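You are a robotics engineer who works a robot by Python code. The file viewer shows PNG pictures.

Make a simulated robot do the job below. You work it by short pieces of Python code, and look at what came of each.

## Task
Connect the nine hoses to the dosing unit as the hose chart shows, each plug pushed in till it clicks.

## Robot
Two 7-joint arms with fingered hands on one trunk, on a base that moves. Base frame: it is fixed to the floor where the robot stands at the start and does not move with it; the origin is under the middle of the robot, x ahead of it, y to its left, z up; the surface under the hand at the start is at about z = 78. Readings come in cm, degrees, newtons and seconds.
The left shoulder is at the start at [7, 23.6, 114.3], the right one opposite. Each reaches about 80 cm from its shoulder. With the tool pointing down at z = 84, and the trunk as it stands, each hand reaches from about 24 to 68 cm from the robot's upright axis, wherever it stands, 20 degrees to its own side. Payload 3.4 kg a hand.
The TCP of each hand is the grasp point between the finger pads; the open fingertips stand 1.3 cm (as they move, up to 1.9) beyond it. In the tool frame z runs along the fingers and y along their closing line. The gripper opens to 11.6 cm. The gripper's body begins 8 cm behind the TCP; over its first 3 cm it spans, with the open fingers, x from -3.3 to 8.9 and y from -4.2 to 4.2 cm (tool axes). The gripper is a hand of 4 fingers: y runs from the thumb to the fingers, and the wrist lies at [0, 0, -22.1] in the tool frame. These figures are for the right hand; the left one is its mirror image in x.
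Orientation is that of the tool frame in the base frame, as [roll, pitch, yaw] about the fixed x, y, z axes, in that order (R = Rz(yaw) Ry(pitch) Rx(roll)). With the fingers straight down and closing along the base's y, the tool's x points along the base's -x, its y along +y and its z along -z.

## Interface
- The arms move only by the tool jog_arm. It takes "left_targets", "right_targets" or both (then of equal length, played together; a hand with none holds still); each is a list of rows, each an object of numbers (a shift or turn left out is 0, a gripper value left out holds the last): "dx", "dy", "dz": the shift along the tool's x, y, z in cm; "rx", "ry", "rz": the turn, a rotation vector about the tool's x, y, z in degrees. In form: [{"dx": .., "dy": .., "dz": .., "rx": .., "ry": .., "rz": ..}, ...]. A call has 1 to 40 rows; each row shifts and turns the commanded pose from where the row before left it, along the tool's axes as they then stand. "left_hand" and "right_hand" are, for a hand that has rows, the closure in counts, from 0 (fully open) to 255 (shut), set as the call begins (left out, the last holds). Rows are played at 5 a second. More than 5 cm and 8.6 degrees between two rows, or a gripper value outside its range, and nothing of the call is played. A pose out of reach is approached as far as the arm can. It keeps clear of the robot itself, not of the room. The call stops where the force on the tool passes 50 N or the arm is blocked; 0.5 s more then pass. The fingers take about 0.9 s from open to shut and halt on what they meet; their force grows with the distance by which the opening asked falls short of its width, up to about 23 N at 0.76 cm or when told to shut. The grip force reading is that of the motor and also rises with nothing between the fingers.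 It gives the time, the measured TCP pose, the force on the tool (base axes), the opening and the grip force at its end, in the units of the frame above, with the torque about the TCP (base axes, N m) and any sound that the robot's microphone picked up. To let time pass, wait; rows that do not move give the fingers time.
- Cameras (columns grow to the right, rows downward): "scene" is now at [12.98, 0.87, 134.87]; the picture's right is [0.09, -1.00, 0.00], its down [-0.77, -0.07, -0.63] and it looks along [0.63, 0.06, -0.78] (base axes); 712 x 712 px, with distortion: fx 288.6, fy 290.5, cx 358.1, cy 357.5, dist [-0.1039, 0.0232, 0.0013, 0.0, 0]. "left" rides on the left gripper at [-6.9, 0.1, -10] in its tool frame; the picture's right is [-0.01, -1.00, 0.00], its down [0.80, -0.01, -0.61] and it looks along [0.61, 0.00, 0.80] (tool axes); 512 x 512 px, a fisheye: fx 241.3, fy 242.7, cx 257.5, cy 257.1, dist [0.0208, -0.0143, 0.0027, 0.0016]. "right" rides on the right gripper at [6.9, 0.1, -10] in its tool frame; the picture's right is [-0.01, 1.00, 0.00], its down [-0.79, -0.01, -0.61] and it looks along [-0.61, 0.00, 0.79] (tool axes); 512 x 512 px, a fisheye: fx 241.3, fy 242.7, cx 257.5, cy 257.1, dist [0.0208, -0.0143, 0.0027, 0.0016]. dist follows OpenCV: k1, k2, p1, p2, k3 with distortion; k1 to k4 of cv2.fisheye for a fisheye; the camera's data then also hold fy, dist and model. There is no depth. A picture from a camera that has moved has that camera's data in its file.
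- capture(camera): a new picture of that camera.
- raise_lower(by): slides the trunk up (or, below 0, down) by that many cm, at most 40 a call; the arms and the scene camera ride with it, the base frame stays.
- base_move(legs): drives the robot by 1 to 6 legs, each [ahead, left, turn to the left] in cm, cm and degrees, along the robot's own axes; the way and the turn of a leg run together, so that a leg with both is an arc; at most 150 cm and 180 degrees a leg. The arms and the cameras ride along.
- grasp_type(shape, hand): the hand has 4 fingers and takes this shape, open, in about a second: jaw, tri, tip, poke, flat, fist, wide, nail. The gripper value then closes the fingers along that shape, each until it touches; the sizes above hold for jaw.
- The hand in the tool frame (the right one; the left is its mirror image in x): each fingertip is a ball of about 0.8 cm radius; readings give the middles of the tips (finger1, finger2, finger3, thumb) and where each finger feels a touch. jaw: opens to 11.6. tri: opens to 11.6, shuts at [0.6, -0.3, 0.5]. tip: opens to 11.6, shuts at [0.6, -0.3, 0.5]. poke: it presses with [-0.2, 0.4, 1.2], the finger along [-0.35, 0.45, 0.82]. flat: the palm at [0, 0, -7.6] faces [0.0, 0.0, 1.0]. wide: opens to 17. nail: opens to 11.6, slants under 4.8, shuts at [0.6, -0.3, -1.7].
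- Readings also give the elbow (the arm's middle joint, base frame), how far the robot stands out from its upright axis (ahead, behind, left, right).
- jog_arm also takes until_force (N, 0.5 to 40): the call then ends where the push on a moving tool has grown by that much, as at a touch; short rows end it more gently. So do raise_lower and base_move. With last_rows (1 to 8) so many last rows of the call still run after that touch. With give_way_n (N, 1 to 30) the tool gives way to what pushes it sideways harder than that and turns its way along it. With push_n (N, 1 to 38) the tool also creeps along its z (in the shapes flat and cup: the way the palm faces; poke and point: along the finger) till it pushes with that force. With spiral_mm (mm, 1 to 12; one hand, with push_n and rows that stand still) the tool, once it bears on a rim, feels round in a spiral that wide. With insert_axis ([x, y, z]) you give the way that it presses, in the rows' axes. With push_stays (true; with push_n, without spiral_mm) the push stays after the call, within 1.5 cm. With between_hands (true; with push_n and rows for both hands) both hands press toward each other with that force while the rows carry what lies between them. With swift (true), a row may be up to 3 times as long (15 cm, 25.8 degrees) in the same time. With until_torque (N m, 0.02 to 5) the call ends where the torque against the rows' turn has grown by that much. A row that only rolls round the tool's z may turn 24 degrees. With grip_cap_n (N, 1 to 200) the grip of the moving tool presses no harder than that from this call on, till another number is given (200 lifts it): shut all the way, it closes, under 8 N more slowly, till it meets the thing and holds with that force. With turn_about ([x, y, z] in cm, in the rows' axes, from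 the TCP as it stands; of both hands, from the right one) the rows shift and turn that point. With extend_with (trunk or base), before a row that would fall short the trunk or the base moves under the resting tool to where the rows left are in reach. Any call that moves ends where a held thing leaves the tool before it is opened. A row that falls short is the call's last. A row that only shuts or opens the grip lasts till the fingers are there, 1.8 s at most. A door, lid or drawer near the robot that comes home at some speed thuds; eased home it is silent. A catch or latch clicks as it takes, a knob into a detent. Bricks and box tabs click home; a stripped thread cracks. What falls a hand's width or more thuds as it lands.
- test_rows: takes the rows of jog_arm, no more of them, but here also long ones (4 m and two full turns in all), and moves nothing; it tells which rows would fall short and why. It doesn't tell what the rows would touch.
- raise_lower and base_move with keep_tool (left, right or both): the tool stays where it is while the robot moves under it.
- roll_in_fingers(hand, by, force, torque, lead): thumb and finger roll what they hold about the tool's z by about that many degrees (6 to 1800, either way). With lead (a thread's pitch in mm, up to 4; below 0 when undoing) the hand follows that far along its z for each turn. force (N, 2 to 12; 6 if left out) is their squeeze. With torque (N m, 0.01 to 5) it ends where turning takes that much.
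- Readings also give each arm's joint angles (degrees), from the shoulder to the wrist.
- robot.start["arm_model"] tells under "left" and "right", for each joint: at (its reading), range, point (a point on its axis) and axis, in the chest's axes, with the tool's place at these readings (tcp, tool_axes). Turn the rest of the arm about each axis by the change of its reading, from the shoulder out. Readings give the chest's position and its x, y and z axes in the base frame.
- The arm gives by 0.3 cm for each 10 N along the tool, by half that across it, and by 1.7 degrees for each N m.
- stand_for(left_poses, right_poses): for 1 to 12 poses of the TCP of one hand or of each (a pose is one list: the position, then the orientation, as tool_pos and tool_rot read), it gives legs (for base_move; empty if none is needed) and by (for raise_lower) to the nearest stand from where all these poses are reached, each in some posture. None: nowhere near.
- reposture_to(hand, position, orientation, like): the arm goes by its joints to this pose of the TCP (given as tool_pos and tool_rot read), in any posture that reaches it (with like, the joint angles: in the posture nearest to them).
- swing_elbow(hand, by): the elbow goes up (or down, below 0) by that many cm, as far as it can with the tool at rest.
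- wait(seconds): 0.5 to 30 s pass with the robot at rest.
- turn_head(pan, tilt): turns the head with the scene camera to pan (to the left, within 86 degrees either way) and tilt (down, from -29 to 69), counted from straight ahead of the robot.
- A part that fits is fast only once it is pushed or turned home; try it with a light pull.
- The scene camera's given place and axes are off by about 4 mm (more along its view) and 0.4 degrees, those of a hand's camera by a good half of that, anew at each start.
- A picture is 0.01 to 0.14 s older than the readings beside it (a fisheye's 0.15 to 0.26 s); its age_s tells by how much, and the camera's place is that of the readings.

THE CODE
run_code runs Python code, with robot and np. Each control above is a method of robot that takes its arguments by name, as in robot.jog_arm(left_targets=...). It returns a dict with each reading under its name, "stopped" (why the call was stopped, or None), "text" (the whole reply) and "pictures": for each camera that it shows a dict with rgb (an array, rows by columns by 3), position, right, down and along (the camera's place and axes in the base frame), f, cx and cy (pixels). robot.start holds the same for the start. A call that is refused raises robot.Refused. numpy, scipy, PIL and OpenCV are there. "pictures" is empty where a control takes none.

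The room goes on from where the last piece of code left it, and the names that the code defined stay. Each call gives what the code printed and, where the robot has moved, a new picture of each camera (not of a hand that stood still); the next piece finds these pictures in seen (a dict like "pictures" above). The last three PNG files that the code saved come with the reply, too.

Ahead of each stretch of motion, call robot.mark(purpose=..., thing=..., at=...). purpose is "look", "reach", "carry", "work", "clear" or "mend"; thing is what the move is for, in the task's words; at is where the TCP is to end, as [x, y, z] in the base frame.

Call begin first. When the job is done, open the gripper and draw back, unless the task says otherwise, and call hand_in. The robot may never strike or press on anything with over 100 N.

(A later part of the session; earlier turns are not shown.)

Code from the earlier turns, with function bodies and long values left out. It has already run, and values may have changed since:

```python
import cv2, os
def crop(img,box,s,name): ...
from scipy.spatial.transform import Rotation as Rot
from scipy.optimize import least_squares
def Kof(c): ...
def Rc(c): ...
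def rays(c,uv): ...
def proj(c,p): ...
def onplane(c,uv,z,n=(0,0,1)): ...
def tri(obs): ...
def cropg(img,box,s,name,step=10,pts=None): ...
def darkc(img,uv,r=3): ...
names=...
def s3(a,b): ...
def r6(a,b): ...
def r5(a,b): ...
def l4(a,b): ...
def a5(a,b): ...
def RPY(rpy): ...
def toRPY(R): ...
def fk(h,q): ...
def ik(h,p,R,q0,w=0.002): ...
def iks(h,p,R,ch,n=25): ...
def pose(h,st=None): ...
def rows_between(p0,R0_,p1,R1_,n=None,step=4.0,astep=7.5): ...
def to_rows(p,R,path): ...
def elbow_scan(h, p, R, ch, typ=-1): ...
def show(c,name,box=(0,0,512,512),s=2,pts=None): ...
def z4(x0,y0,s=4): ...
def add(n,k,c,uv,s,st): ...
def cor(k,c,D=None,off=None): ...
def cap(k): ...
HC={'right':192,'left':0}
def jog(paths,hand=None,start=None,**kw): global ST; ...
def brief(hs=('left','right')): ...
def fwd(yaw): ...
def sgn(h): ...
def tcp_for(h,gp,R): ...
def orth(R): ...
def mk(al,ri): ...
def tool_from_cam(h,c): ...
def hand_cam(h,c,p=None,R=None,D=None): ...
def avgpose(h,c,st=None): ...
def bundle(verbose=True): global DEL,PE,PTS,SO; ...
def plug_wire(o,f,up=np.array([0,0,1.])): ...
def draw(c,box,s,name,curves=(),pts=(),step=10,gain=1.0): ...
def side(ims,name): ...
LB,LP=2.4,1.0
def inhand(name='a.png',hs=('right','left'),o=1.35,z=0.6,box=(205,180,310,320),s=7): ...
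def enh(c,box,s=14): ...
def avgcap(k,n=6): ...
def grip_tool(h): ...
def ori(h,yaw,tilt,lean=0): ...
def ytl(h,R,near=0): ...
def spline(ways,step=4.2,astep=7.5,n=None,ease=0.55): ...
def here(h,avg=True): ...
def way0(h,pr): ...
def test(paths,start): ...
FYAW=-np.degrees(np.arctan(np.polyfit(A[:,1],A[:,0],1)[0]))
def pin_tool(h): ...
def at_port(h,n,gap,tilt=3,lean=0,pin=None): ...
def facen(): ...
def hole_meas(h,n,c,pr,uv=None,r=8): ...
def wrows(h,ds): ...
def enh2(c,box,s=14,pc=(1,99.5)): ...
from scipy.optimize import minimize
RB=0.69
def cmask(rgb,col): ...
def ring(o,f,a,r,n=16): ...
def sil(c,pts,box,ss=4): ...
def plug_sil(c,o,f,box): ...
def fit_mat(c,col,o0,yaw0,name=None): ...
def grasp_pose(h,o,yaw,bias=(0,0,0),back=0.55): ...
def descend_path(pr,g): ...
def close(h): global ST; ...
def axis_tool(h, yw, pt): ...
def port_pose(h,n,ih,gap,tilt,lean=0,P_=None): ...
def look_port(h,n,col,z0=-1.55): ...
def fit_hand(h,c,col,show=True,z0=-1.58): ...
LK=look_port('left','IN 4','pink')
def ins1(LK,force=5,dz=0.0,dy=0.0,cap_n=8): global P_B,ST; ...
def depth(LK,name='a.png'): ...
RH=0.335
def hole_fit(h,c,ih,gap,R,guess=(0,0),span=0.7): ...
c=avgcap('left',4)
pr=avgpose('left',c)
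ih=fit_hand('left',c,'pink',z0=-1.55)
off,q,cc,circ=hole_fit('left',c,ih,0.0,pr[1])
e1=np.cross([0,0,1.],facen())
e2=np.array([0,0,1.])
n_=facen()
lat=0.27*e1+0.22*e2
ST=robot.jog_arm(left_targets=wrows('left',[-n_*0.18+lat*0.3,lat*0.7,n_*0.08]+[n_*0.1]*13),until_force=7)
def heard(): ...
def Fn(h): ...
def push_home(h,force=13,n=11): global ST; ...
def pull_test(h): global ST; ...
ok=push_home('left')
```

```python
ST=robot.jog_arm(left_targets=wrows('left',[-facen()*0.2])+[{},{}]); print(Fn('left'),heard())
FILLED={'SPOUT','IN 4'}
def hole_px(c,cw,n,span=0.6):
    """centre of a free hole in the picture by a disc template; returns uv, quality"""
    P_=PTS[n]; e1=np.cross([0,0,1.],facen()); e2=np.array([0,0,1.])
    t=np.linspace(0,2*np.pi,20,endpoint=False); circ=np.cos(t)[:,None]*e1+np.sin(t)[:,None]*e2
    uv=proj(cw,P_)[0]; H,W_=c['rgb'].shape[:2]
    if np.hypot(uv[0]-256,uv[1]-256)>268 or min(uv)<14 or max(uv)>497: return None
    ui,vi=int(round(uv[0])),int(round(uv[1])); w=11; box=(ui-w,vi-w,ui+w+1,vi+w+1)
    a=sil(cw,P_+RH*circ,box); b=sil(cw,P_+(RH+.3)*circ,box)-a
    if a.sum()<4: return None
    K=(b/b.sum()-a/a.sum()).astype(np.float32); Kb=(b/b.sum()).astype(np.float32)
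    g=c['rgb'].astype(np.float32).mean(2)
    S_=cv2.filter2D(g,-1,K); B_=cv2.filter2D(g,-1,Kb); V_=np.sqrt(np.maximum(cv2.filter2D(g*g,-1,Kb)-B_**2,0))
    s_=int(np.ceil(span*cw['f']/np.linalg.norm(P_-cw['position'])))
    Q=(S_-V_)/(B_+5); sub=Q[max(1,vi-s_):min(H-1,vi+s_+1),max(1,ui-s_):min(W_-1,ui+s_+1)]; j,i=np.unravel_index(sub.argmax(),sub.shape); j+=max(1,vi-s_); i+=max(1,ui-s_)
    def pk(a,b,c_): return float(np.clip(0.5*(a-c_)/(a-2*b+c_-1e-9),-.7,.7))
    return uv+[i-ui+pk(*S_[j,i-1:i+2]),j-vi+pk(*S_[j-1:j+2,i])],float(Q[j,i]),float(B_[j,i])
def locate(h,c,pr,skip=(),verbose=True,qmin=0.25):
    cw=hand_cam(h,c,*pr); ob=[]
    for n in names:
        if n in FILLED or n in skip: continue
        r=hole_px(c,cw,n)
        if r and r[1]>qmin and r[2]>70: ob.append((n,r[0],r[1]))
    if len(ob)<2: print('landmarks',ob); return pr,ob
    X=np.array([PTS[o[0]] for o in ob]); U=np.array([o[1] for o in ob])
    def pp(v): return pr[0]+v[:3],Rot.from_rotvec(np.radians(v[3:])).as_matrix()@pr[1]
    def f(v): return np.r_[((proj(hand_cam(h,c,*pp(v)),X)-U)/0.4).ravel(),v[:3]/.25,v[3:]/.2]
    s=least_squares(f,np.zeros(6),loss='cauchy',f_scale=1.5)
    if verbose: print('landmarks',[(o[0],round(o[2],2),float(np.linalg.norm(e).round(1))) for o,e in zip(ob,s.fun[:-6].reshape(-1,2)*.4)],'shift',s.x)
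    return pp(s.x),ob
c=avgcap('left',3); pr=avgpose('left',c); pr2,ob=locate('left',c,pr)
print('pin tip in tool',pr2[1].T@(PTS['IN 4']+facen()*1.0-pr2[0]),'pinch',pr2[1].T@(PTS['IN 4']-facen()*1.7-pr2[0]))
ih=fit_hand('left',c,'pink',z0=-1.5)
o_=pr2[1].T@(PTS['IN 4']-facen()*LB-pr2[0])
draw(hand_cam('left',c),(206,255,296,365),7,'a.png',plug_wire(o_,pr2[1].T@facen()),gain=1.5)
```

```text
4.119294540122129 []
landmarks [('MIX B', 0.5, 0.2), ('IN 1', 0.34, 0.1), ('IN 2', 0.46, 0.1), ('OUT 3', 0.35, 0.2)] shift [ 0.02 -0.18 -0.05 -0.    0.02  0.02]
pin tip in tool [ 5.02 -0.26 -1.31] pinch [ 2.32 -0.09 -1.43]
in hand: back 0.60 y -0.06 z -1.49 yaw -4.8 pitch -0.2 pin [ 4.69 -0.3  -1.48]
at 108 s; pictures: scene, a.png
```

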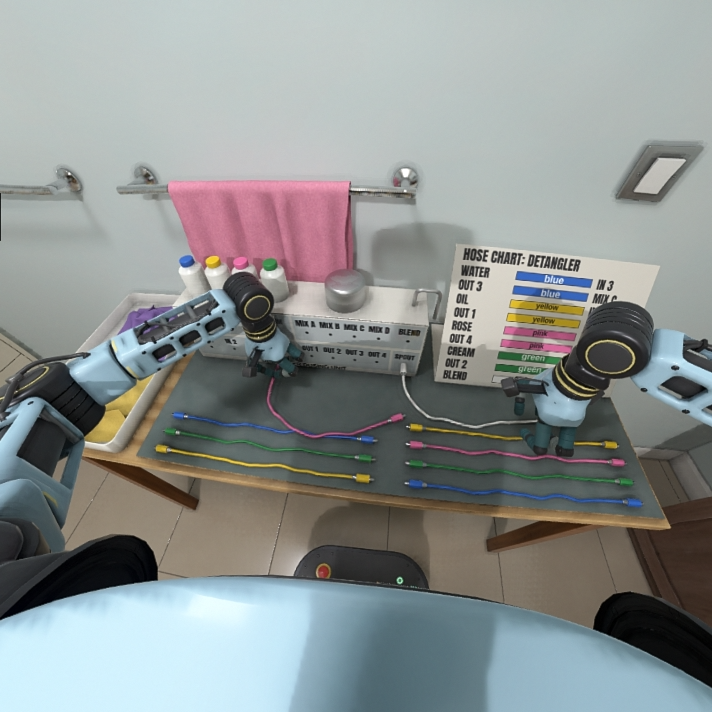

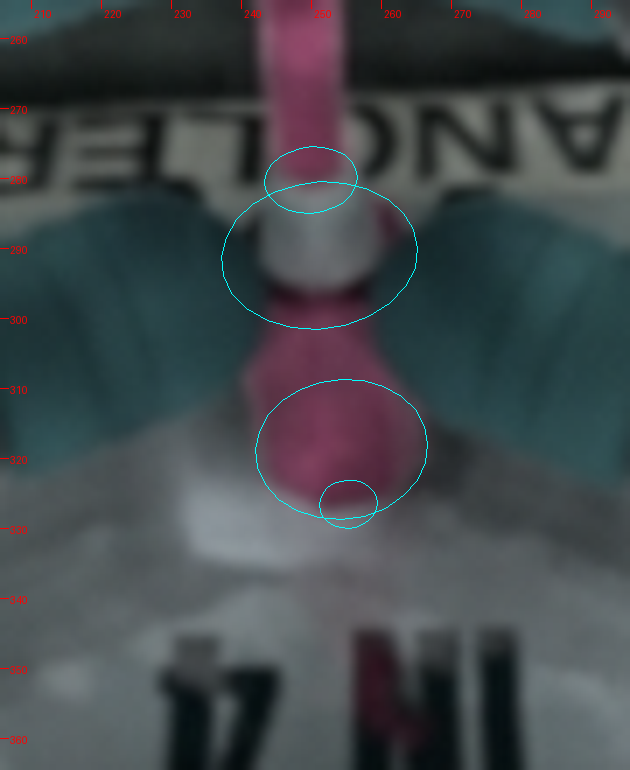

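```python
OPEN=204
def release(h,thing):
    global ST
    robot.mark(purpose="clear",thing=thing,at=ST[h+'_tool_pos'])
    ST=robot.jog_arm(**{h+'_targets':wrows(h,[facen()*0.12])+[{}],h+'_hand':OPEN}); HC[h]=OPEN
def pregrasp_way(h,o,yaw,hgt=4.0):
    g=grasp_pose(h,o,yaw); return list(g[0]+[0,0,hgt])+[yaw,-1,0]
def go(ways,start,mark,check=True,**kw):
    paths=spline(ways)
    if check:
        t=robot.test_rows(**{h+'_targets':to_rows(*start[h],paths[h]) for h in paths})['text']
        if not t.startswith('every row'): print(t); raise Exception('not in reach')
    robot.mark(**mark); jog(paths,start=start,**kw); brief(tuple(paths))
release('left','pink hose plug in IN 4')
start={'left':here('left')}; l0=way0('left',start['left'])
oB=PTS['bLl']-1.2*fwd(88.6); end=pregrasp_way('left',oB,88.6)
go({'left':[l0,[l0[0]-.4,l0[1],l0[2]+2.3]+l0[3:],[63.5,42,85.5,15,1,0],[57.5,53,84,75,-1,0],end]},start,dict(purpose="reach",thing="blue hose, left plug",at=list(np.round(end[:3],1))))
def look_mat(h,col,o0,yaw0):
    c=cap(h); pr=avgpose(h,c); cw=hand_cam(h,c,*pr)
    o,yaw,cs,im=fit_mat(cw,col,o0,yaw0,True); im.save('a.png'); print('plug',o,round(yaw,1),'score',round(cs,2),'vs expected',o[:2]-np.array(o0)[:2])
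    return dict(h=h,col=col,o=o,yaw=yaw,pr=pr,score=cs)
LM=look_mat('left','blue',oB,88.6)
```

```text
t 113.8 stopped: None | base [18.77, 16.01, 0.1]
  left [55.91, 55.8, 82.41] [179.9, 1.3, 88.5] F [-0.2, 0.9, -0.9]  M [0.0, -0.02, -0.01] w 2.4 g 0.1 
    tips [[-1.89, 2.03, -1.64], [1.91, 1.96, -1.83], [1.86, -1.93, -1.74], [-1.83, -2.08, -1.81]] q [41.3, 89.8, -59.2, 115.7, 83.0, -73.3, 25.0]
plug [56.03 57.09 80.09] 89.4 score -2.67 vs expected [ 0.03 -0.11]
at 114 s; pictures: scene, left, a.png
```

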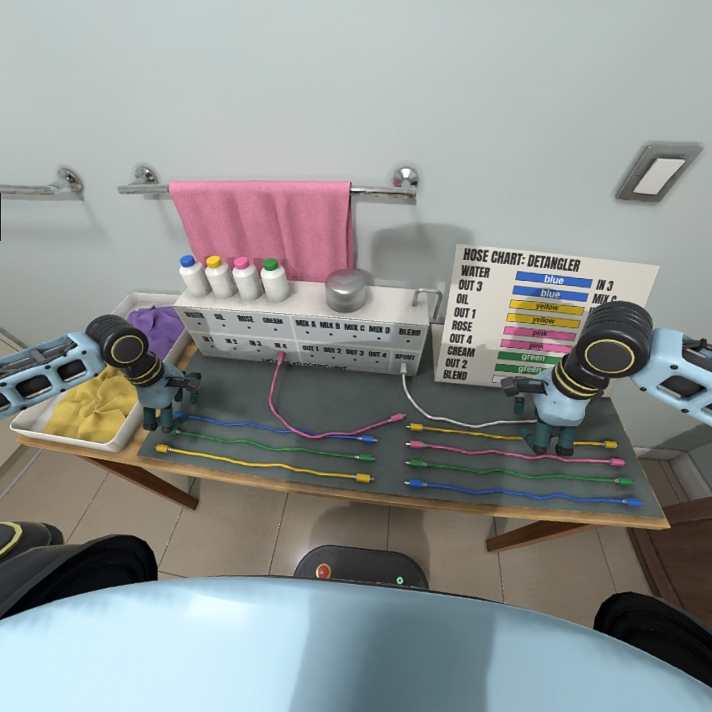

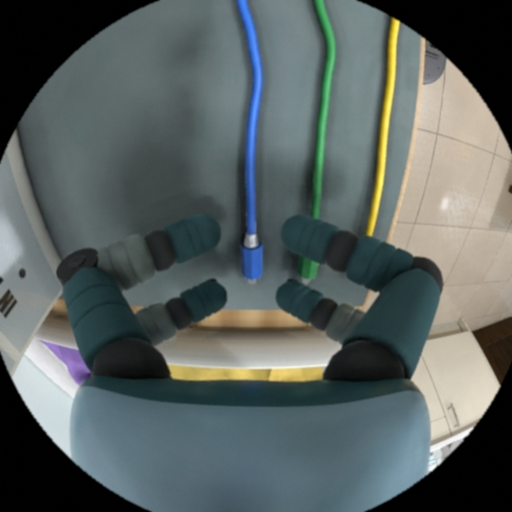

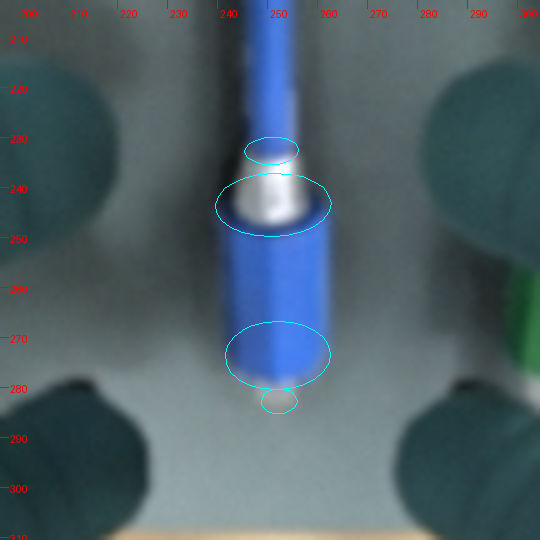

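```python
def pick(LM,bias=(0,0,0),back=0.6,thing=None):
    h=LM['h']; g=grasp_pose(h,LM['o'],LM['yaw'],bias,back)
    robot.mark(purpose="reach",thing=thing or "%s hose plug"%LM['col'],at=g[0].round(1).tolist())
    jog({h:descend_path(LM['pr'],g)},start={h:LM['pr']},until_force=2.5); brief((h,))
    if ST[h+'_tool_pos'][2]>78.72: print('STOPPED HIGH'); return None
    close(h); brief((h,))
    ih=fit_hand(h,cap(h),LM['col']); ih['im'].save('a.png'); return ih
IH=pick(LM,(0.15,0,0),thing="blue hose, left plug")
```

```text
t 116.7 stopped: stopped in row 8 (left hand): the force on the tool changed by as much as was asked; the commanded pose now lies on the row's line, as far along as the tool got | base [18.77, 16.01, 0.1]
  left [56.15, 55.66, 78.44] [-179.7, 0.9, 89.4] F [0.0, -0.1, 1.4]  M [0.02, 0.03, 0.02] w 2.41 g 0.0 
    tips [[-1.89, 2.03, -1.64], [1.91, 1.96, -1.83], [1.84, -1.88, -1.75], [-1.83, -2.08, -1.81]] q [38.3, 85.7, -61.4, 112.2, 78.4, -69.9, 26.8]
  >> left_touch: [-, -, [1.87, -3.65, -2.01], -]
  >> stopped in row 8 (left hand): the force on the tool changed by as much as was asked; the commanded pose now lies on the row's line, as far along as the tool got
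t 118.9 stopped: None | base [18.77, 16.01, 0.1]
  left [56.22, 55.68, 78.58] [-179.7, 0.9, 89.4] F [0.1, 0.4, 3.2] [-0.34, -0.39, 2.03] M [0.03, 0.02, 0.01] w 0.09 g 5.3 
    tips [[-1.99, 0.77, -1.66], [1.79, 1.34, -1.8], [1.91, -1.17, -1.8], [-1.94, -0.69, -1.62]] q [38.2, 85.7, -61.4, 112.2, 78.3, -69.7, 26.9]
  >> left_touch: [[-1.64, 0.33, -1.14], [1.93, 0.73, -1.59], [1.89, -0.59, -1.73], -]
in hand: back 0.72 y -0.04 z -1.58 yaw 1.1 pitch 2.5 pin [ 4.57  0.02 -1.7 ]
at 119 s; pictures: scene, left, a.png
```

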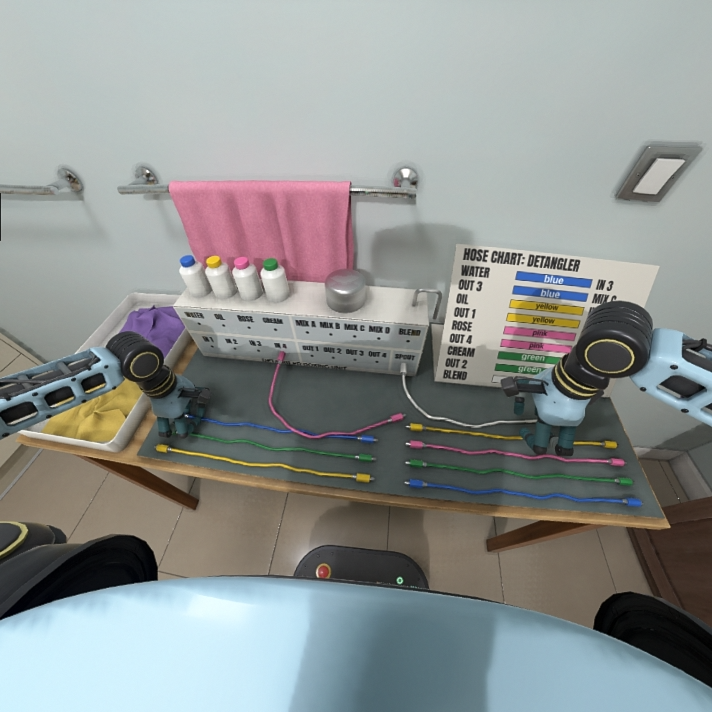

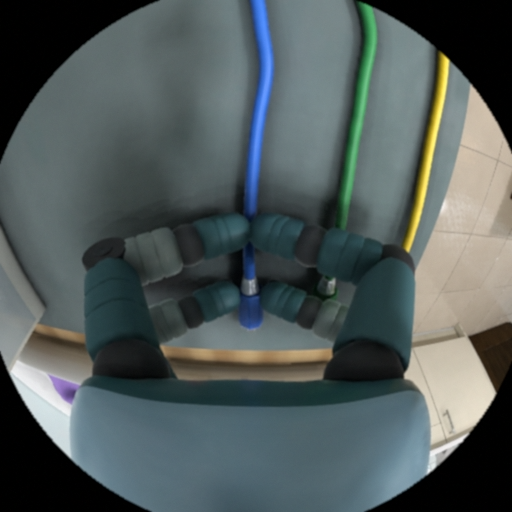

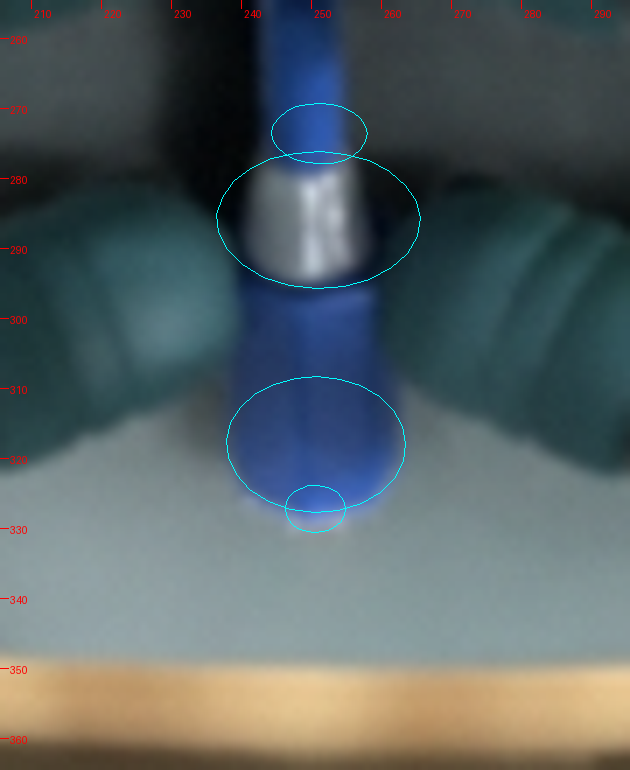

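```python
LB,LP=2.47,0.98
def aim_ih(ih):
    d=dict(ih); f=axis_tool(ih['h'],ih['yaw'],0.3); d['pin']=np.array([1.9*sgn(ih['h']),ih['y'],-1.53])+f*(LB+LP-ih['back']); return d
def look_port(h,n,col,z0=-1.53):
    c=avgcap(h,2); pr0=avgpose(h,c); ih=fit_hand(h,c,col,z0=z0); ih['h']=h
    pr,ob=locate(h,c,pr0,skip=(n,))
    pinw=pr[0]+pr[1]@ih['pin']; d=PTS[n]-pinw; gap=d@facen(); latm=d-gap*facen()
    e1=np.cross([0,0,1.],facen()); e2=np.array([0,0,1.])
    off,q,cc,circ=hole_fit(h,c,ih,gap,pr[1],(latm@e1,latm@e2),0.42); lat=off[0]*e1+off[1]*e2; fw=pr[1]@ih['f']
    print('gap %.2f'%gap,'offset (left,up) by map',np.array([latm@e1,latm@e2]),'seen',off,'q %.1f'%q,'plug heading %.1f pitch %.1f'%(np.degrees(np.arctan2(fw[1],fw[0]))-FYAW,np.degrees(np.arcsin(fw[2]))))
    u0=251 if h=='left' else 262
    draw(hand_cam(h,c),(u0-45,255,u0+45,365),7,'a.png',plug_wire(ih['o'],ih['f'])+[circ],gain=1.3)
    return dict(pr=pr,pr0=pr0,ih=ih,Ph=pinw+gap*facen()+lat,gap=gap,lat=lat,n=n,h=h,col=col,fw=fw,q=q,nl=len(ob))
def carry(h,n,ih,mids,col,tilt,lean=0,lift=2.0,run=3.0,other=None):
    ih=dict(ih,h=h); ia=aim_ih(ih); start={h:here(h)}; l0=way0(h,start[h])
    end=port_pose(h,n,ia,1.25,tilt,lean); pre=port_pose(h,n,ia,1.25+run,tilt,lean)
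    up=list(np.array(l0[:3])+[0,0,lift]-0.2*fwd(l0[3]))+l0[3:]
    ways={h:[l0,up]+mids+[pre,end]}
    go(ways,start,dict(purpose="carry",thing="%s hose plug to %s"%(col,n),at=[float(a) for a in np.round(end[:3],1)]))
    return look_port(h,n,col)
LK=carry('left','IN 3',IH,[[58.5,51,83.3,55,0,0]],'blue',2.0)
```

```text
t 124.6 stopped: None | base [18.77, 16.01, 0.1]
  left [66.62, 44.37, 81.82] [179.9, -2.1, 0.0] F [-0.4, 1.3, -0.7]  M [0.0, -0.01, 0.01] w 0.09 g 5.0 
    tips [[-1.99, 0.77, -1.66], [1.79, 1.34, -1.8], [1.91, -1.17, -1.8], [-1.94, -0.69, -1.62]] q [53.3, 57.1, -62.1, 100.5, 69.3, -87.7, -51.3]
  >> left_touch: [-, [1.91, 0.65, -1.52], [1.82, -0.63, -1.59], -]
in hand: back 0.81 y -0.03 z -1.52 yaw 0.8 pitch 0.5 pin [ 4.54  0.   -1.54]
landmarks [('WATER', 0.42, 0.1), ('OUT 1', 0.28, 0.3), ('OUT 2', 0.34, 0.2)] shift [-0.14 -0.08  0.    0.04  0.01 -0.07]
gap 1.66 offset (left,up) by map [0.08 0.23] seen [0.15 0.24] q 5.5 plug heading 0.5 pitch 2.6
at 125 s; pictures: scene, left, a.png
```

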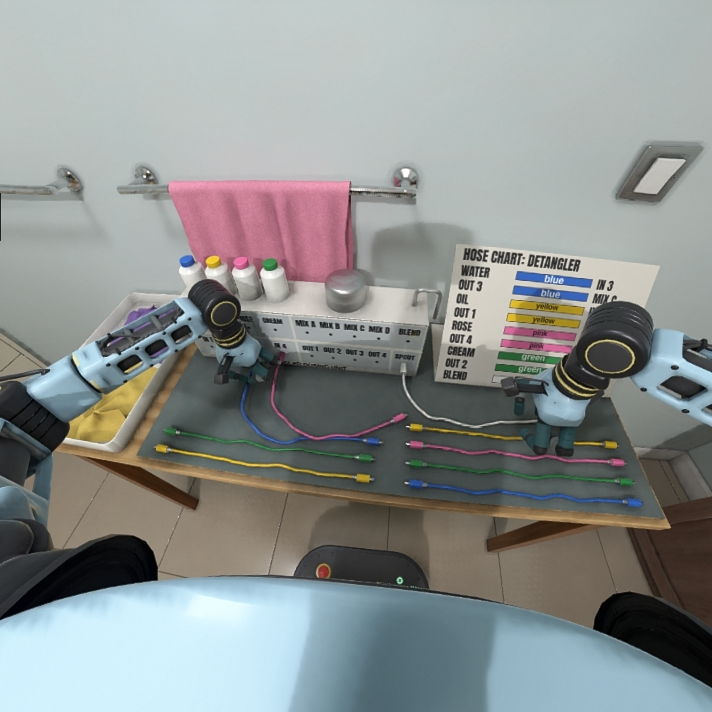

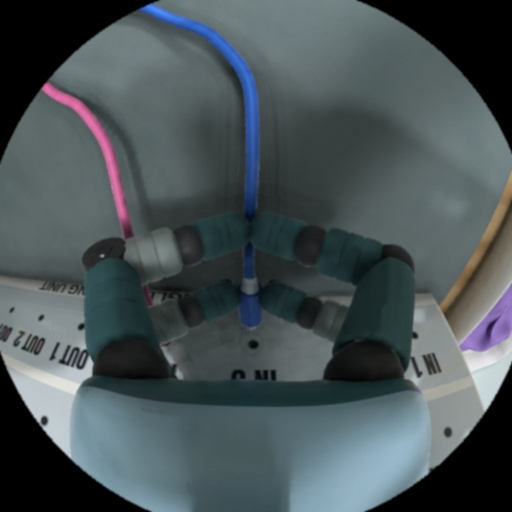

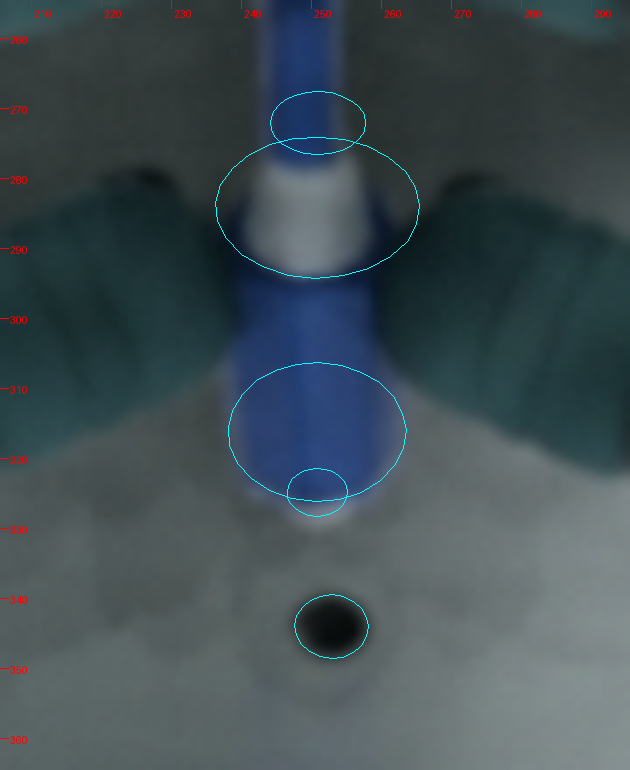

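```python
LP=1.15
def depth(LK,name='a.png'):
    h=LK['h']; c=avgcap(h,2); pr0=avgpose(h,c); ih=fit_hand(h,c,LK['col'],z0=LK['ih']['z']+.02)
    pr,ob=locate(h,c,pr0,skip=(LK['n'],),verbose=False)
    d1=(pr[0]+pr[1]@ih['pin']-PTS[LK['n']]); dd=d1@facen(); lat=d1-dd*facen()
    print('depth %.2f'%dd,'(by travel %.2f)'%((pr0[0]-LK['pr0'][0])@facen()-LK['gap']),'pin off axis',lat,'landmarks',len(ob))
    u0=251 if h=='left' else 262
    draw(hand_cam(h,c),(u0-45,255,u0+45,365),7,name,plug_wire(ih['o'],ih['f']),[pr[1].T@(PTS[LK['n']]-pr[0])],gain=1.5)
    LK['last']=(c,pr,ih)
    return dd
def ins1(LK,force=7,dz=0.0,dy=0.0,cap_n=8):
    global ST
    h=LK['h']; n_=facen(); lat=LK['lat']+[0,dy,dz]; gap=LK['gap']
    a=max(0.2,gap-0.5)
    ds=[lat*0.6+n_*a*0.45,lat*0.4+n_*a*0.55,n_*0.25,n_*0.2,n_*0.15]+[n_*0.1]*11
    robot.mark(purpose="work",thing="%s hose plug into %s"%(LK['col'],LK['n']),at=(LK['pr'][0]+lat+n_*(gap+1.0)).round(1).tolist())
    ST=robot.jog_arm(**{h+'_targets':wrows(h,ds)},until_force=force,grip_cap_n=cap_n)
    brief((h,)); return depth(LK)
def pull_test(h):
    global ST
    f0=max(0,-Fn(h)); d=0.2+f0*0.055
    ST=robot.jog_arm(**{h+'_targets':wrows(h,[-facen()*d/2]*2)+[{},{}]})
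    print('pull',round(d,2),'force',round(Fn(h),1),heard(),ST[h+'_tool_pos'],ST.get(h+'_mean force'))
    return Fn(h)
LK=look_port('left','IN 3','blue')
d=ins1(LK,dz=-0.04)
```

```text
in hand: back 0.81 y -0.03 z -1.52 yaw 0.8 pitch 0.4 pin [ 4.71  0.   -1.54]
landmarks [('WATER', 0.42, 0.1), ('OUT 1', 0.28, 0.3), ('OUT 2', 0.34, 0.2)] shift [-0.14 -0.08  0.    0.04  0.01 -0.07]
gap 1.49 offset (left,up) by map [0.08 0.22] seen [0.14 0.24] q 5.4 plug heading 0.5 pitch 2.5
t 127.1 stopped: stopped in row 10 (left hand): the force on the tool changed by as much as was asked; the commanded pose now lies on the row's line, as far along as the tool got | base [18.77, 16.0, 0.1]
  left [68.45, 44.38, 82.11] [180.0, -2.4, 0.0] F [-2.4, 0.1, -0.4]  M [0.03, -0.07, 0.0] w 0.05 g 7.6 
    tips [[-1.99, 0.77, -1.66], [1.79, 1.34, -1.8], [1.93, -1.13, -1.93], [-1.94, -0.74, -1.73]] q [54.7, 54.4, -62.0, 95.8, 68.8, -88.1, -53.4]
  >> left_touch: [-, [1.81, 0.68, -1.6], [1.91, -0.49, -1.65], -]
  >> stopped in row 10 (left hand): the force on the tool changed by as much as was asked; the commanded pose now lies on the row's line, as far along as the tool got
in hand: back 0.77 y -0.04 z -1.50 yaw 1.2 pitch 0.9 pin [ 4.75  0.02 -1.54]
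depth 0.44 (by travel 0.29) pin off axis [ 0.    0.03 -0.03] landmarks 4
at 127 s; pictures: scene, left, a.png
```

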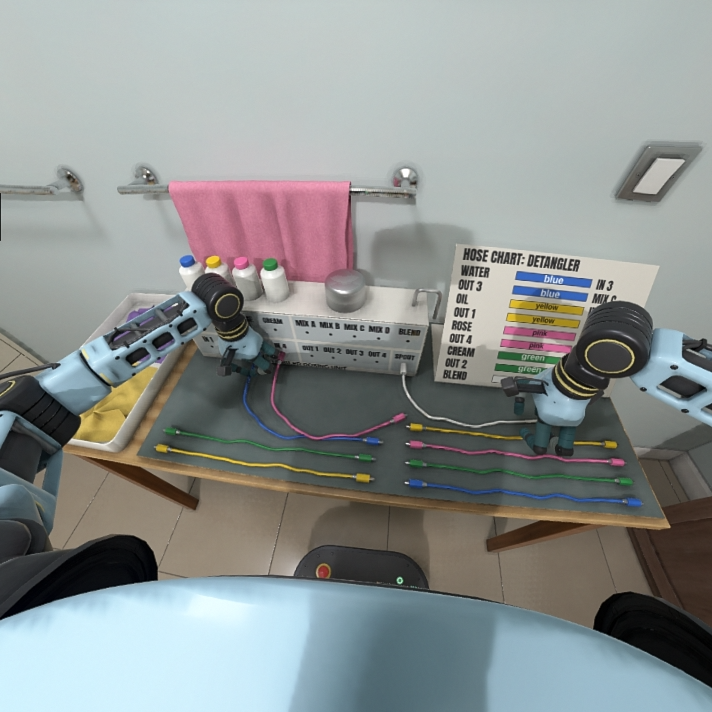

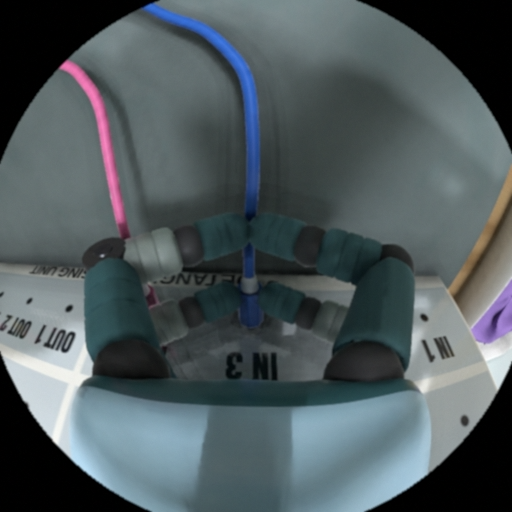

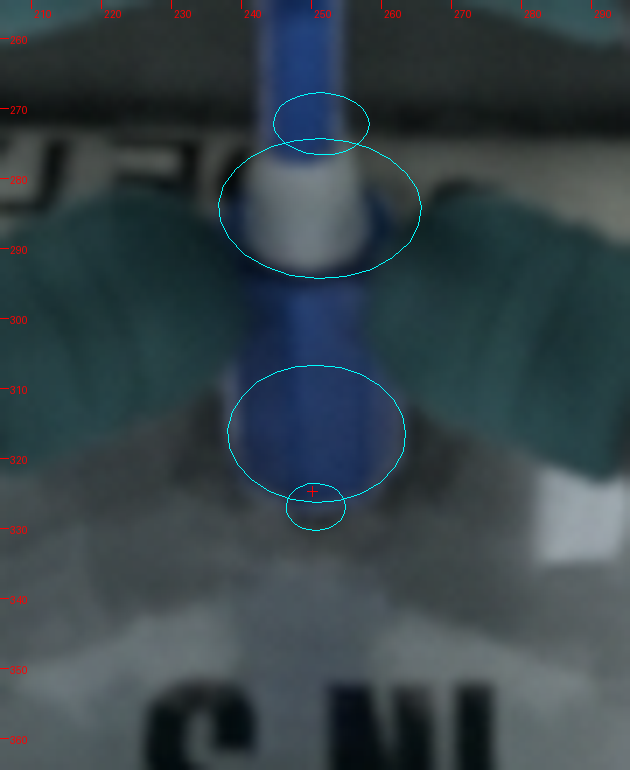

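```python
def finish(LK,n=10):
    h=LK['h']; ok=push_home(h,n=n); d=depth(LK,'b.png')
    if not ok: print('NO SNAP'); return False
    f=pull_test(h)
    if f<2.0 and not heard():
        global ST
        ST=robot.jog_arm(**{h+'_targets':wrows(h,[-facen()*0.15])+[{},{}]}); f=Fn(h); print('second pull',round(f,1),heard())
    if f>=2.0 and not heard():
        FILLED.add(LK['n']); release(h,"%s hose plug in %s"%(LK['col'],LK['n'])); return True
    print('PULL WEAK'); return False
if finish(LK):
    start={'left':here('left')}; l0=way0('left',start['left'])
    oB=PTS['gLl']-1.2*fwd(88.6); end=pregrasp_way('left',oB,88.6)
    go({'left':[l0,[l0[0]-.4,l0[1],l0[2]+2.3]+l0[3:],[63,46.5,85.5,18,1,0],[54.5,54,84,76,-1,0],end]},start,dict(purpose="reach",thing="green hose, left plug",at=[float(a) for a in np.round(end[:3],1)]))
    LM=look_mat('left','green',oB,88.6)
```

```text
t 129.8 stopped: stopped in row 10 (left hand): the force on the tool changed by as much as was asked; the commanded pose now lies on the row's line, as far along as the tool got | base [18.79, 16.01, 0.1]
  left [68.88, 44.34, 82.14] [180.0, -2.6, -0.3] F [-3.7, 1.0, 2.3]  M [0.0, -0.08, 0.04] w 0.04 g 7.2 
    tips [[-1.99, 0.77, -1.66], [1.79, 1.34, -1.8], [1.93, -1.13, -1.93], [-1.9, -0.7, -1.61]] q [55.2, 53.6, -61.9, 94.7, 68.6, -88.3, -54.4]
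  >> left_touch: [-, [1.81, 0.75, -1.64], [1.97, -0.68, -1.69], -]
  >> stopped in row 10 (left hand): the force on the tool changed by as much as was asked; the commanded pose now lies on the row's line, as far along as the tool got
in hand: back 1.01 y -0.04 z -1.50 yaw -0.3 pitch 0.3 pin [ 4.51 -0.05 -1.51]
depth 0.68 (by travel 0.74) pin off axis [0.   0.05 0.09] landmarks 4
NO SNAP
at 130 s; pictures: scene, left, b.png
```

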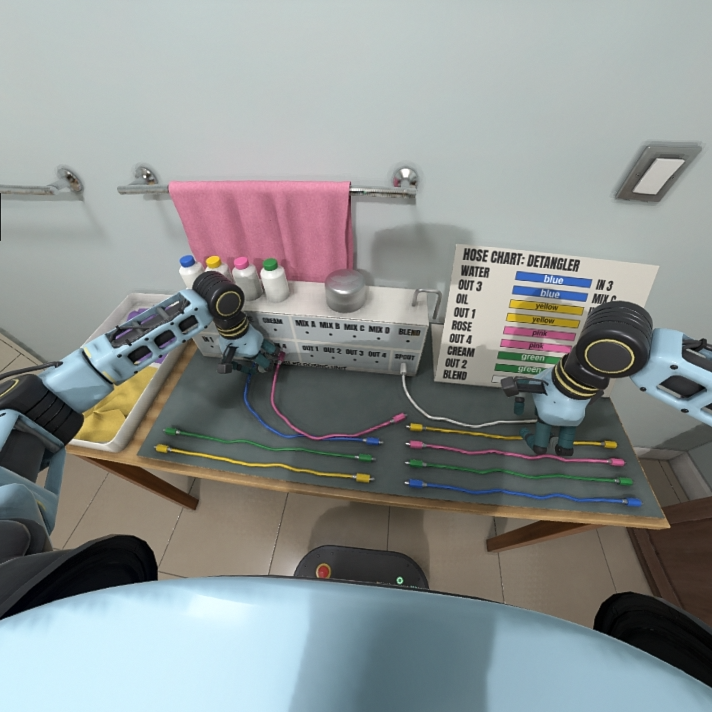

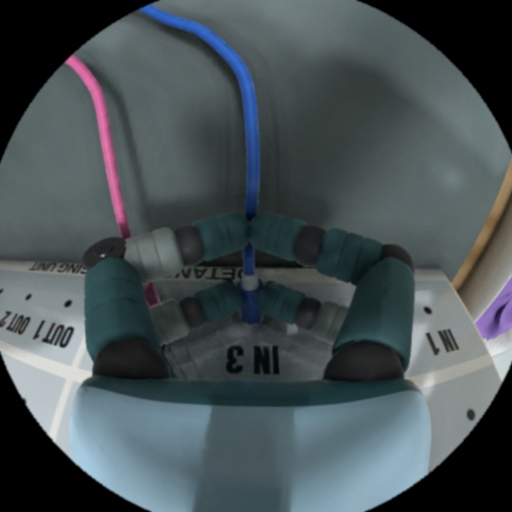

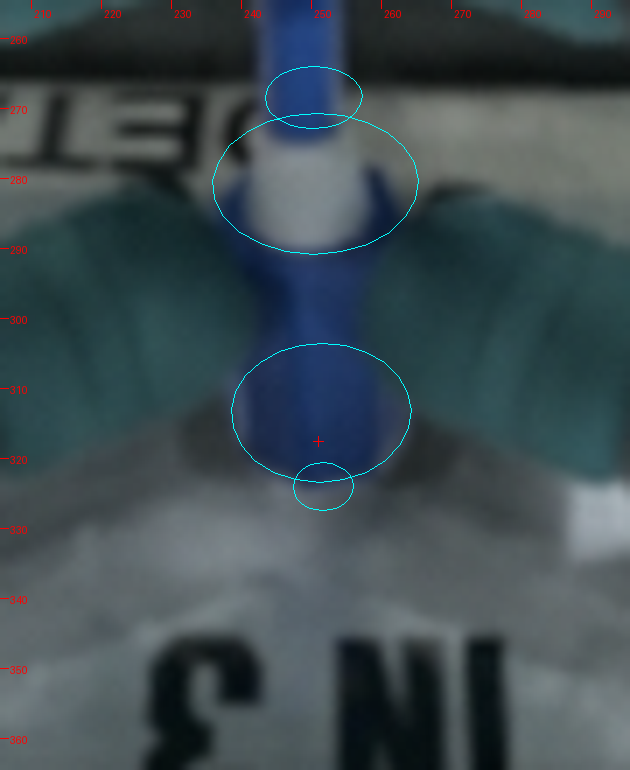

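```python
ST=robot.jog_arm(left_targets=wrows('left',[-e2*0.06,-e2*0.06])+wrows('left',[facen()*0.12]*9),until_force=17,grip_cap_n=15)
brief(('left',)); depth(LK)
```

```text
t 132.5 stopped: stopped in row 11 (left hand): the force on the tool changed by as much as was asked; the commanded pose now lies on the row's line, as far along as the tool got | base [18.79, 16.0, 0.1]
  left [69.24, 44.45, 82.07] [-180.0, -2.8, -0.5] F [-10.0, 0.7, 4.0]  M [-0.01, -0.21, -0.01] w 0.09 g 7.7 
    tips [[-1.99, 0.77, -1.66], [1.91, 1.21, -1.89], [1.93, -1.13, -1.93], [-1.93, -0.6, -1.68]] q [55.2, 52.9, -61.9, 93.6, 68.3, -88.2, -54.9]
  >> left_touch: [-, [1.87, 0.74, -1.67], [1.88, -0.64, -1.7], -]
  >> heard: snap
  >> stopped in row 11 (left hand): the force on the tool changed by as much as was asked; the commanded pose now lies on the row's line, as far along as the tool got
in hand: back 1.01 y -0.04 z -1.50 yaw -1.2 pitch 0.5 pin [ 4.51 -0.09 -1.52]
depth 0.94 (by travel 1.07) pin off axis [0.   0.08 0.05] landmarks 4
at 133 s; pictures: scene, a.png
```

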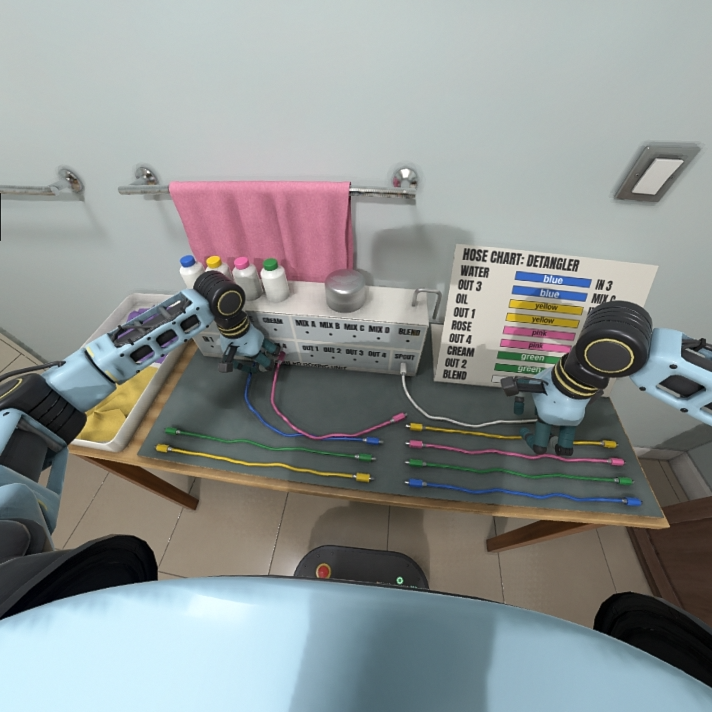

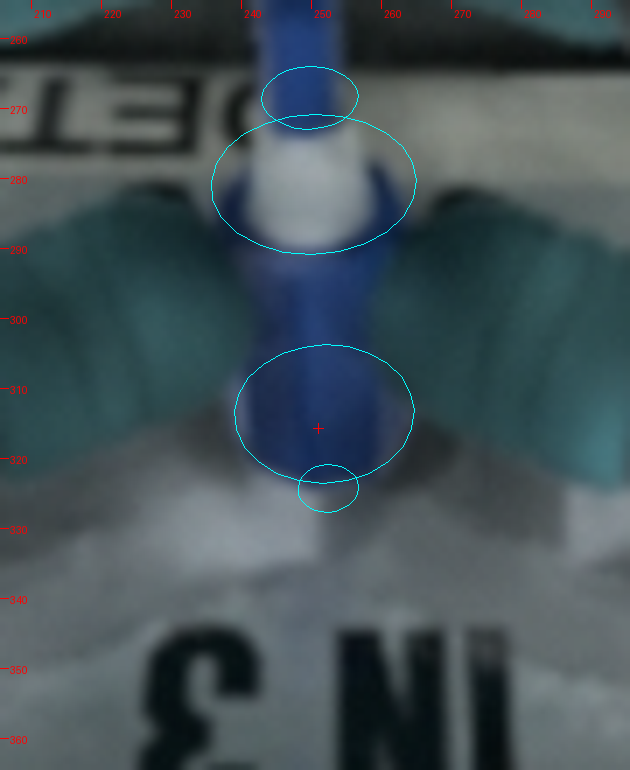

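```python
def push_home(h,force=17,n=11):
    global ST
    ST=robot.jog_arm(**{h+'_targets':wrows(h,[facen()*0.11-np.array([0,0,0.015])]*n)},until_force=force,grip_cap_n=15)
    brief((h,)); return any('snap' in l or 'click' in l for l in heard())
def check_release(LK):
    global ST
    h=LK['h']; f=pull_test(h)
    if f<2.0 and not heard():
        ST=robot.jog_arm(**{h+'_targets':wrows(h,[-facen()*0.15])+[{},{}]}); f=Fn(h); print('second pull',round(f,1),heard())
    if f>=2.0 and not heard():
        FILLED.add(LK['n']); release(h,"%s hose plug in %s"%(LK['col'],LK['n'])); return True
    print('PULL WEAK'); return False
def finish(LK,n=11):
    ok=push_home(LK['h'],n=n); d=depth(LK,'b.png')
    if not ok: print('NO SNAP'); return False
    return check_release(LK)
if check_release(LK):
    start={'left':here('left')}; l0=way0('left',start['left'])
    oB=PTS['gLl']-1.2*fwd(88.6); end=pregrasp_way('left',oB,88.6)
    go({'left':[l0,[l0[0]-.4,l0[1],l0[2]+2.3]+l0[3:],[63,46.5,85.5,18,1,0],[54.5,54,84,76,-1,0],end]},start,dict(purpose="reach",thing="green hose, left plug",at=[float(a) for a in np.round(end[:3],1)]))
    LM=look_mat('left','green',oB,88.6)
```

```text
pull 0.75 force 2.3 [] [68.78, 44.57, 82.03] [2.34, -0.15, 2.66]
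t 139.1 stopped: None | base [18.77, 16.01, 0.1]
  left [52.18, 55.62, 82.39] [179.9, 1.1, 88.7] F [0.1, -0.3, -0.4]  M [0.0, -0.02, 0.0] w 2.34 g 0.0 
    tips [[-1.87, 2.03, -1.68], [1.95, 1.94, -1.76], [1.9, -2.03, -1.69], [-1.9, -1.89, -1.65]] q [36.5, 98.1, -59.0, 123.6, 83.9, -67.2, 27.2]
plug [52.15 57.05 80.09] 89.1 score -2.33 vs expected [-0.07 -0.24]
at 139 s; pictures: scene, left, a.png
```

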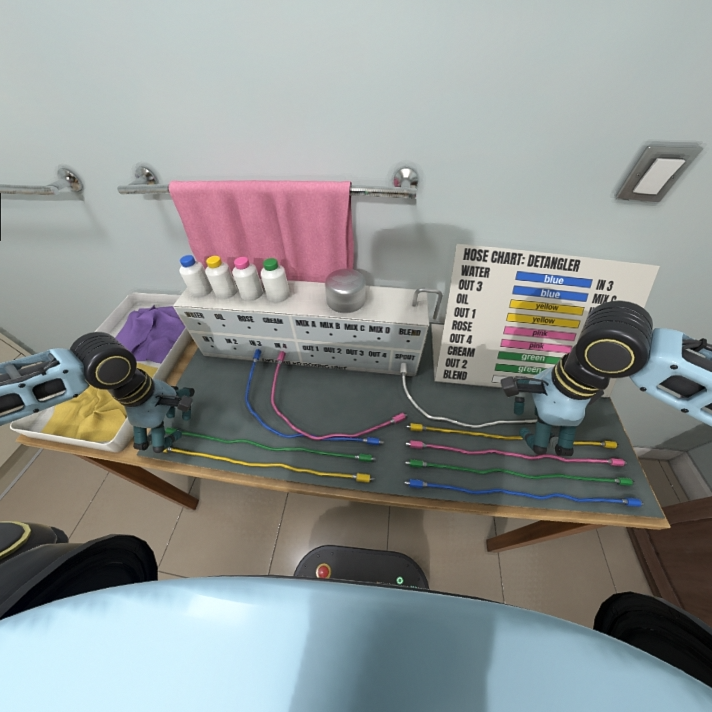

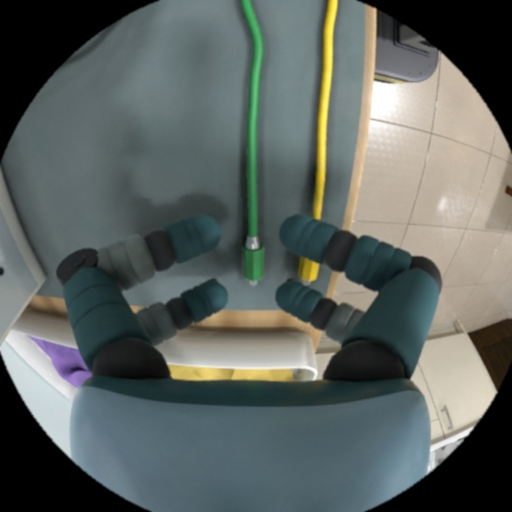

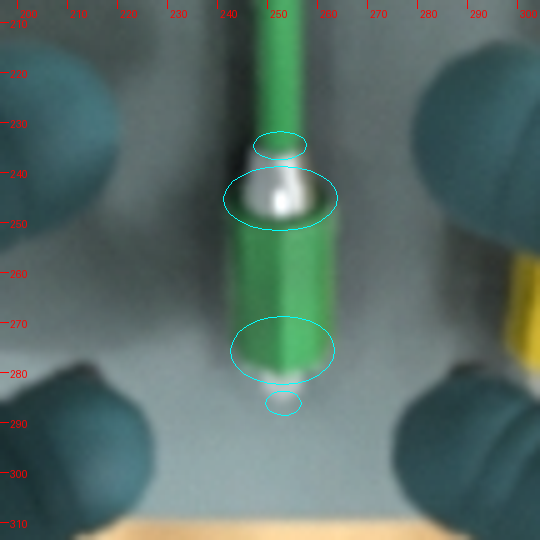

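```python
def good(ih,h):
    tips=np.array(ST[h+'_fingertips']); w=tips[1,1]-tips[2,1]
    ok=ih is not None and 0.35<ih['back']<0.95 and abs(ih['yaw'])<8 and 2.25<w<2.9
    if not ok: print('GRASP DOUBTFUL',w)
    return ok
IH=pick(LM,(0.15,0,0),back=0.48,thing="green hose, left plug")
if good(IH,'left'):
    IH['im'].save('b.png')
    LK=carry('left','IN 2',IH,[[56.5,53.5,83.3,55,0,0]],'green',2.0)
```

```text
t 141.9 stopped: stopped in row 9 (left hand): the force on the tool changed by as much as was asked; the commanded pose now lies on the row's line, as far along as the tool got | base [18.77, 16.0, 0.1]
  left [52.27, 55.77, 78.61] [-180.0, 0.9, 89.1] F [0.9, -0.5, -0.2]  M [0.0, 0.04, -0.01] w 2.34 g 0.0 
    tips [[-1.87, 2.03, -1.68], [1.95, 1.94, -1.76], [1.94, -1.94, -1.66], [-1.9, -1.89, -1.65]] q [33.3, 93.9, -61.5, 119.9, 79.1, -63.6, 28.5]
  >> left_touch: [-, -, [1.88, -3.67, -1.99], -]
  >> stopped in row 9 (left hand): the force on the tool changed by as much as was asked; the commanded pose now lies on the row's line, as far along as the tool got
t 144.1 stopped: None | base [18.77, 16.01, 0.1]
  left [52.34, 55.7, 78.46] [-180.0, 0.9, 89.2] F [-1.6, 1.2, 2.9] [0.08, -0.1, 1.94] M [0.01, -0.04, 0.05] w 0.0 g 4.8 
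    tips [[-1.86, 0.78, -1.56], [1.91, 1.29, -1.77], [1.94, -1.26, -1.83], [-1.83, -0.66, -1.55]] q [33.2, 93.8, -61.6, 119.8, 78.9, -63.5, 28.6]
  >> left_touch: [-, [1.74, 0.69, -1.75], [1.95, -0.58, -1.73], -]
in hand: back 0.75 y -0.04 z -1.58 yaw -1.5 pitch 1.4 pin [ 4.77 -0.11 -1.65]
t 150.0 stopped: None | base [18.77, 16.01, 0.1]
  left [66.94, 50.59, 81.96] [180.0, -2.2, -3.0] F [-0.9, -0.5, -0.7]  M [0.0, 0.02, 0.01] w 0.0 g 5.3 
    tips [[-1.86, 0.78, -1.56], [1.91, 1.29, -1.77], [1.94, -1.26, -1.83], [-1.83, -0.66, -1.55]] q [47.5, 62.0, -54.1, 96.6, 70.3, -87.2, -64.3]
  >> left_touch: [-, [1.8, 0.68, -1.57], [1.9, -0.59, -1.6], -]
in hand: back 0.74 y -0.03 z -1.52 yaw -1.5 pitch 0.0 pin [ 4.78 -0.11 -1.52]
landmarks [('CREAM', 0.46, 0.0), ('OUT 1', 0.35, 0.1)] shift [-0.2  -0.34  0.07 -0.03 -0.   -0.05]
gap 1.32 offset (left,up) by map [0.26 0.08] seen [0.24 0.08] q 5.3 plug heading -0.2 pitch 2.2
at 150 s; pictures: scene, left, b.png, a.png
```

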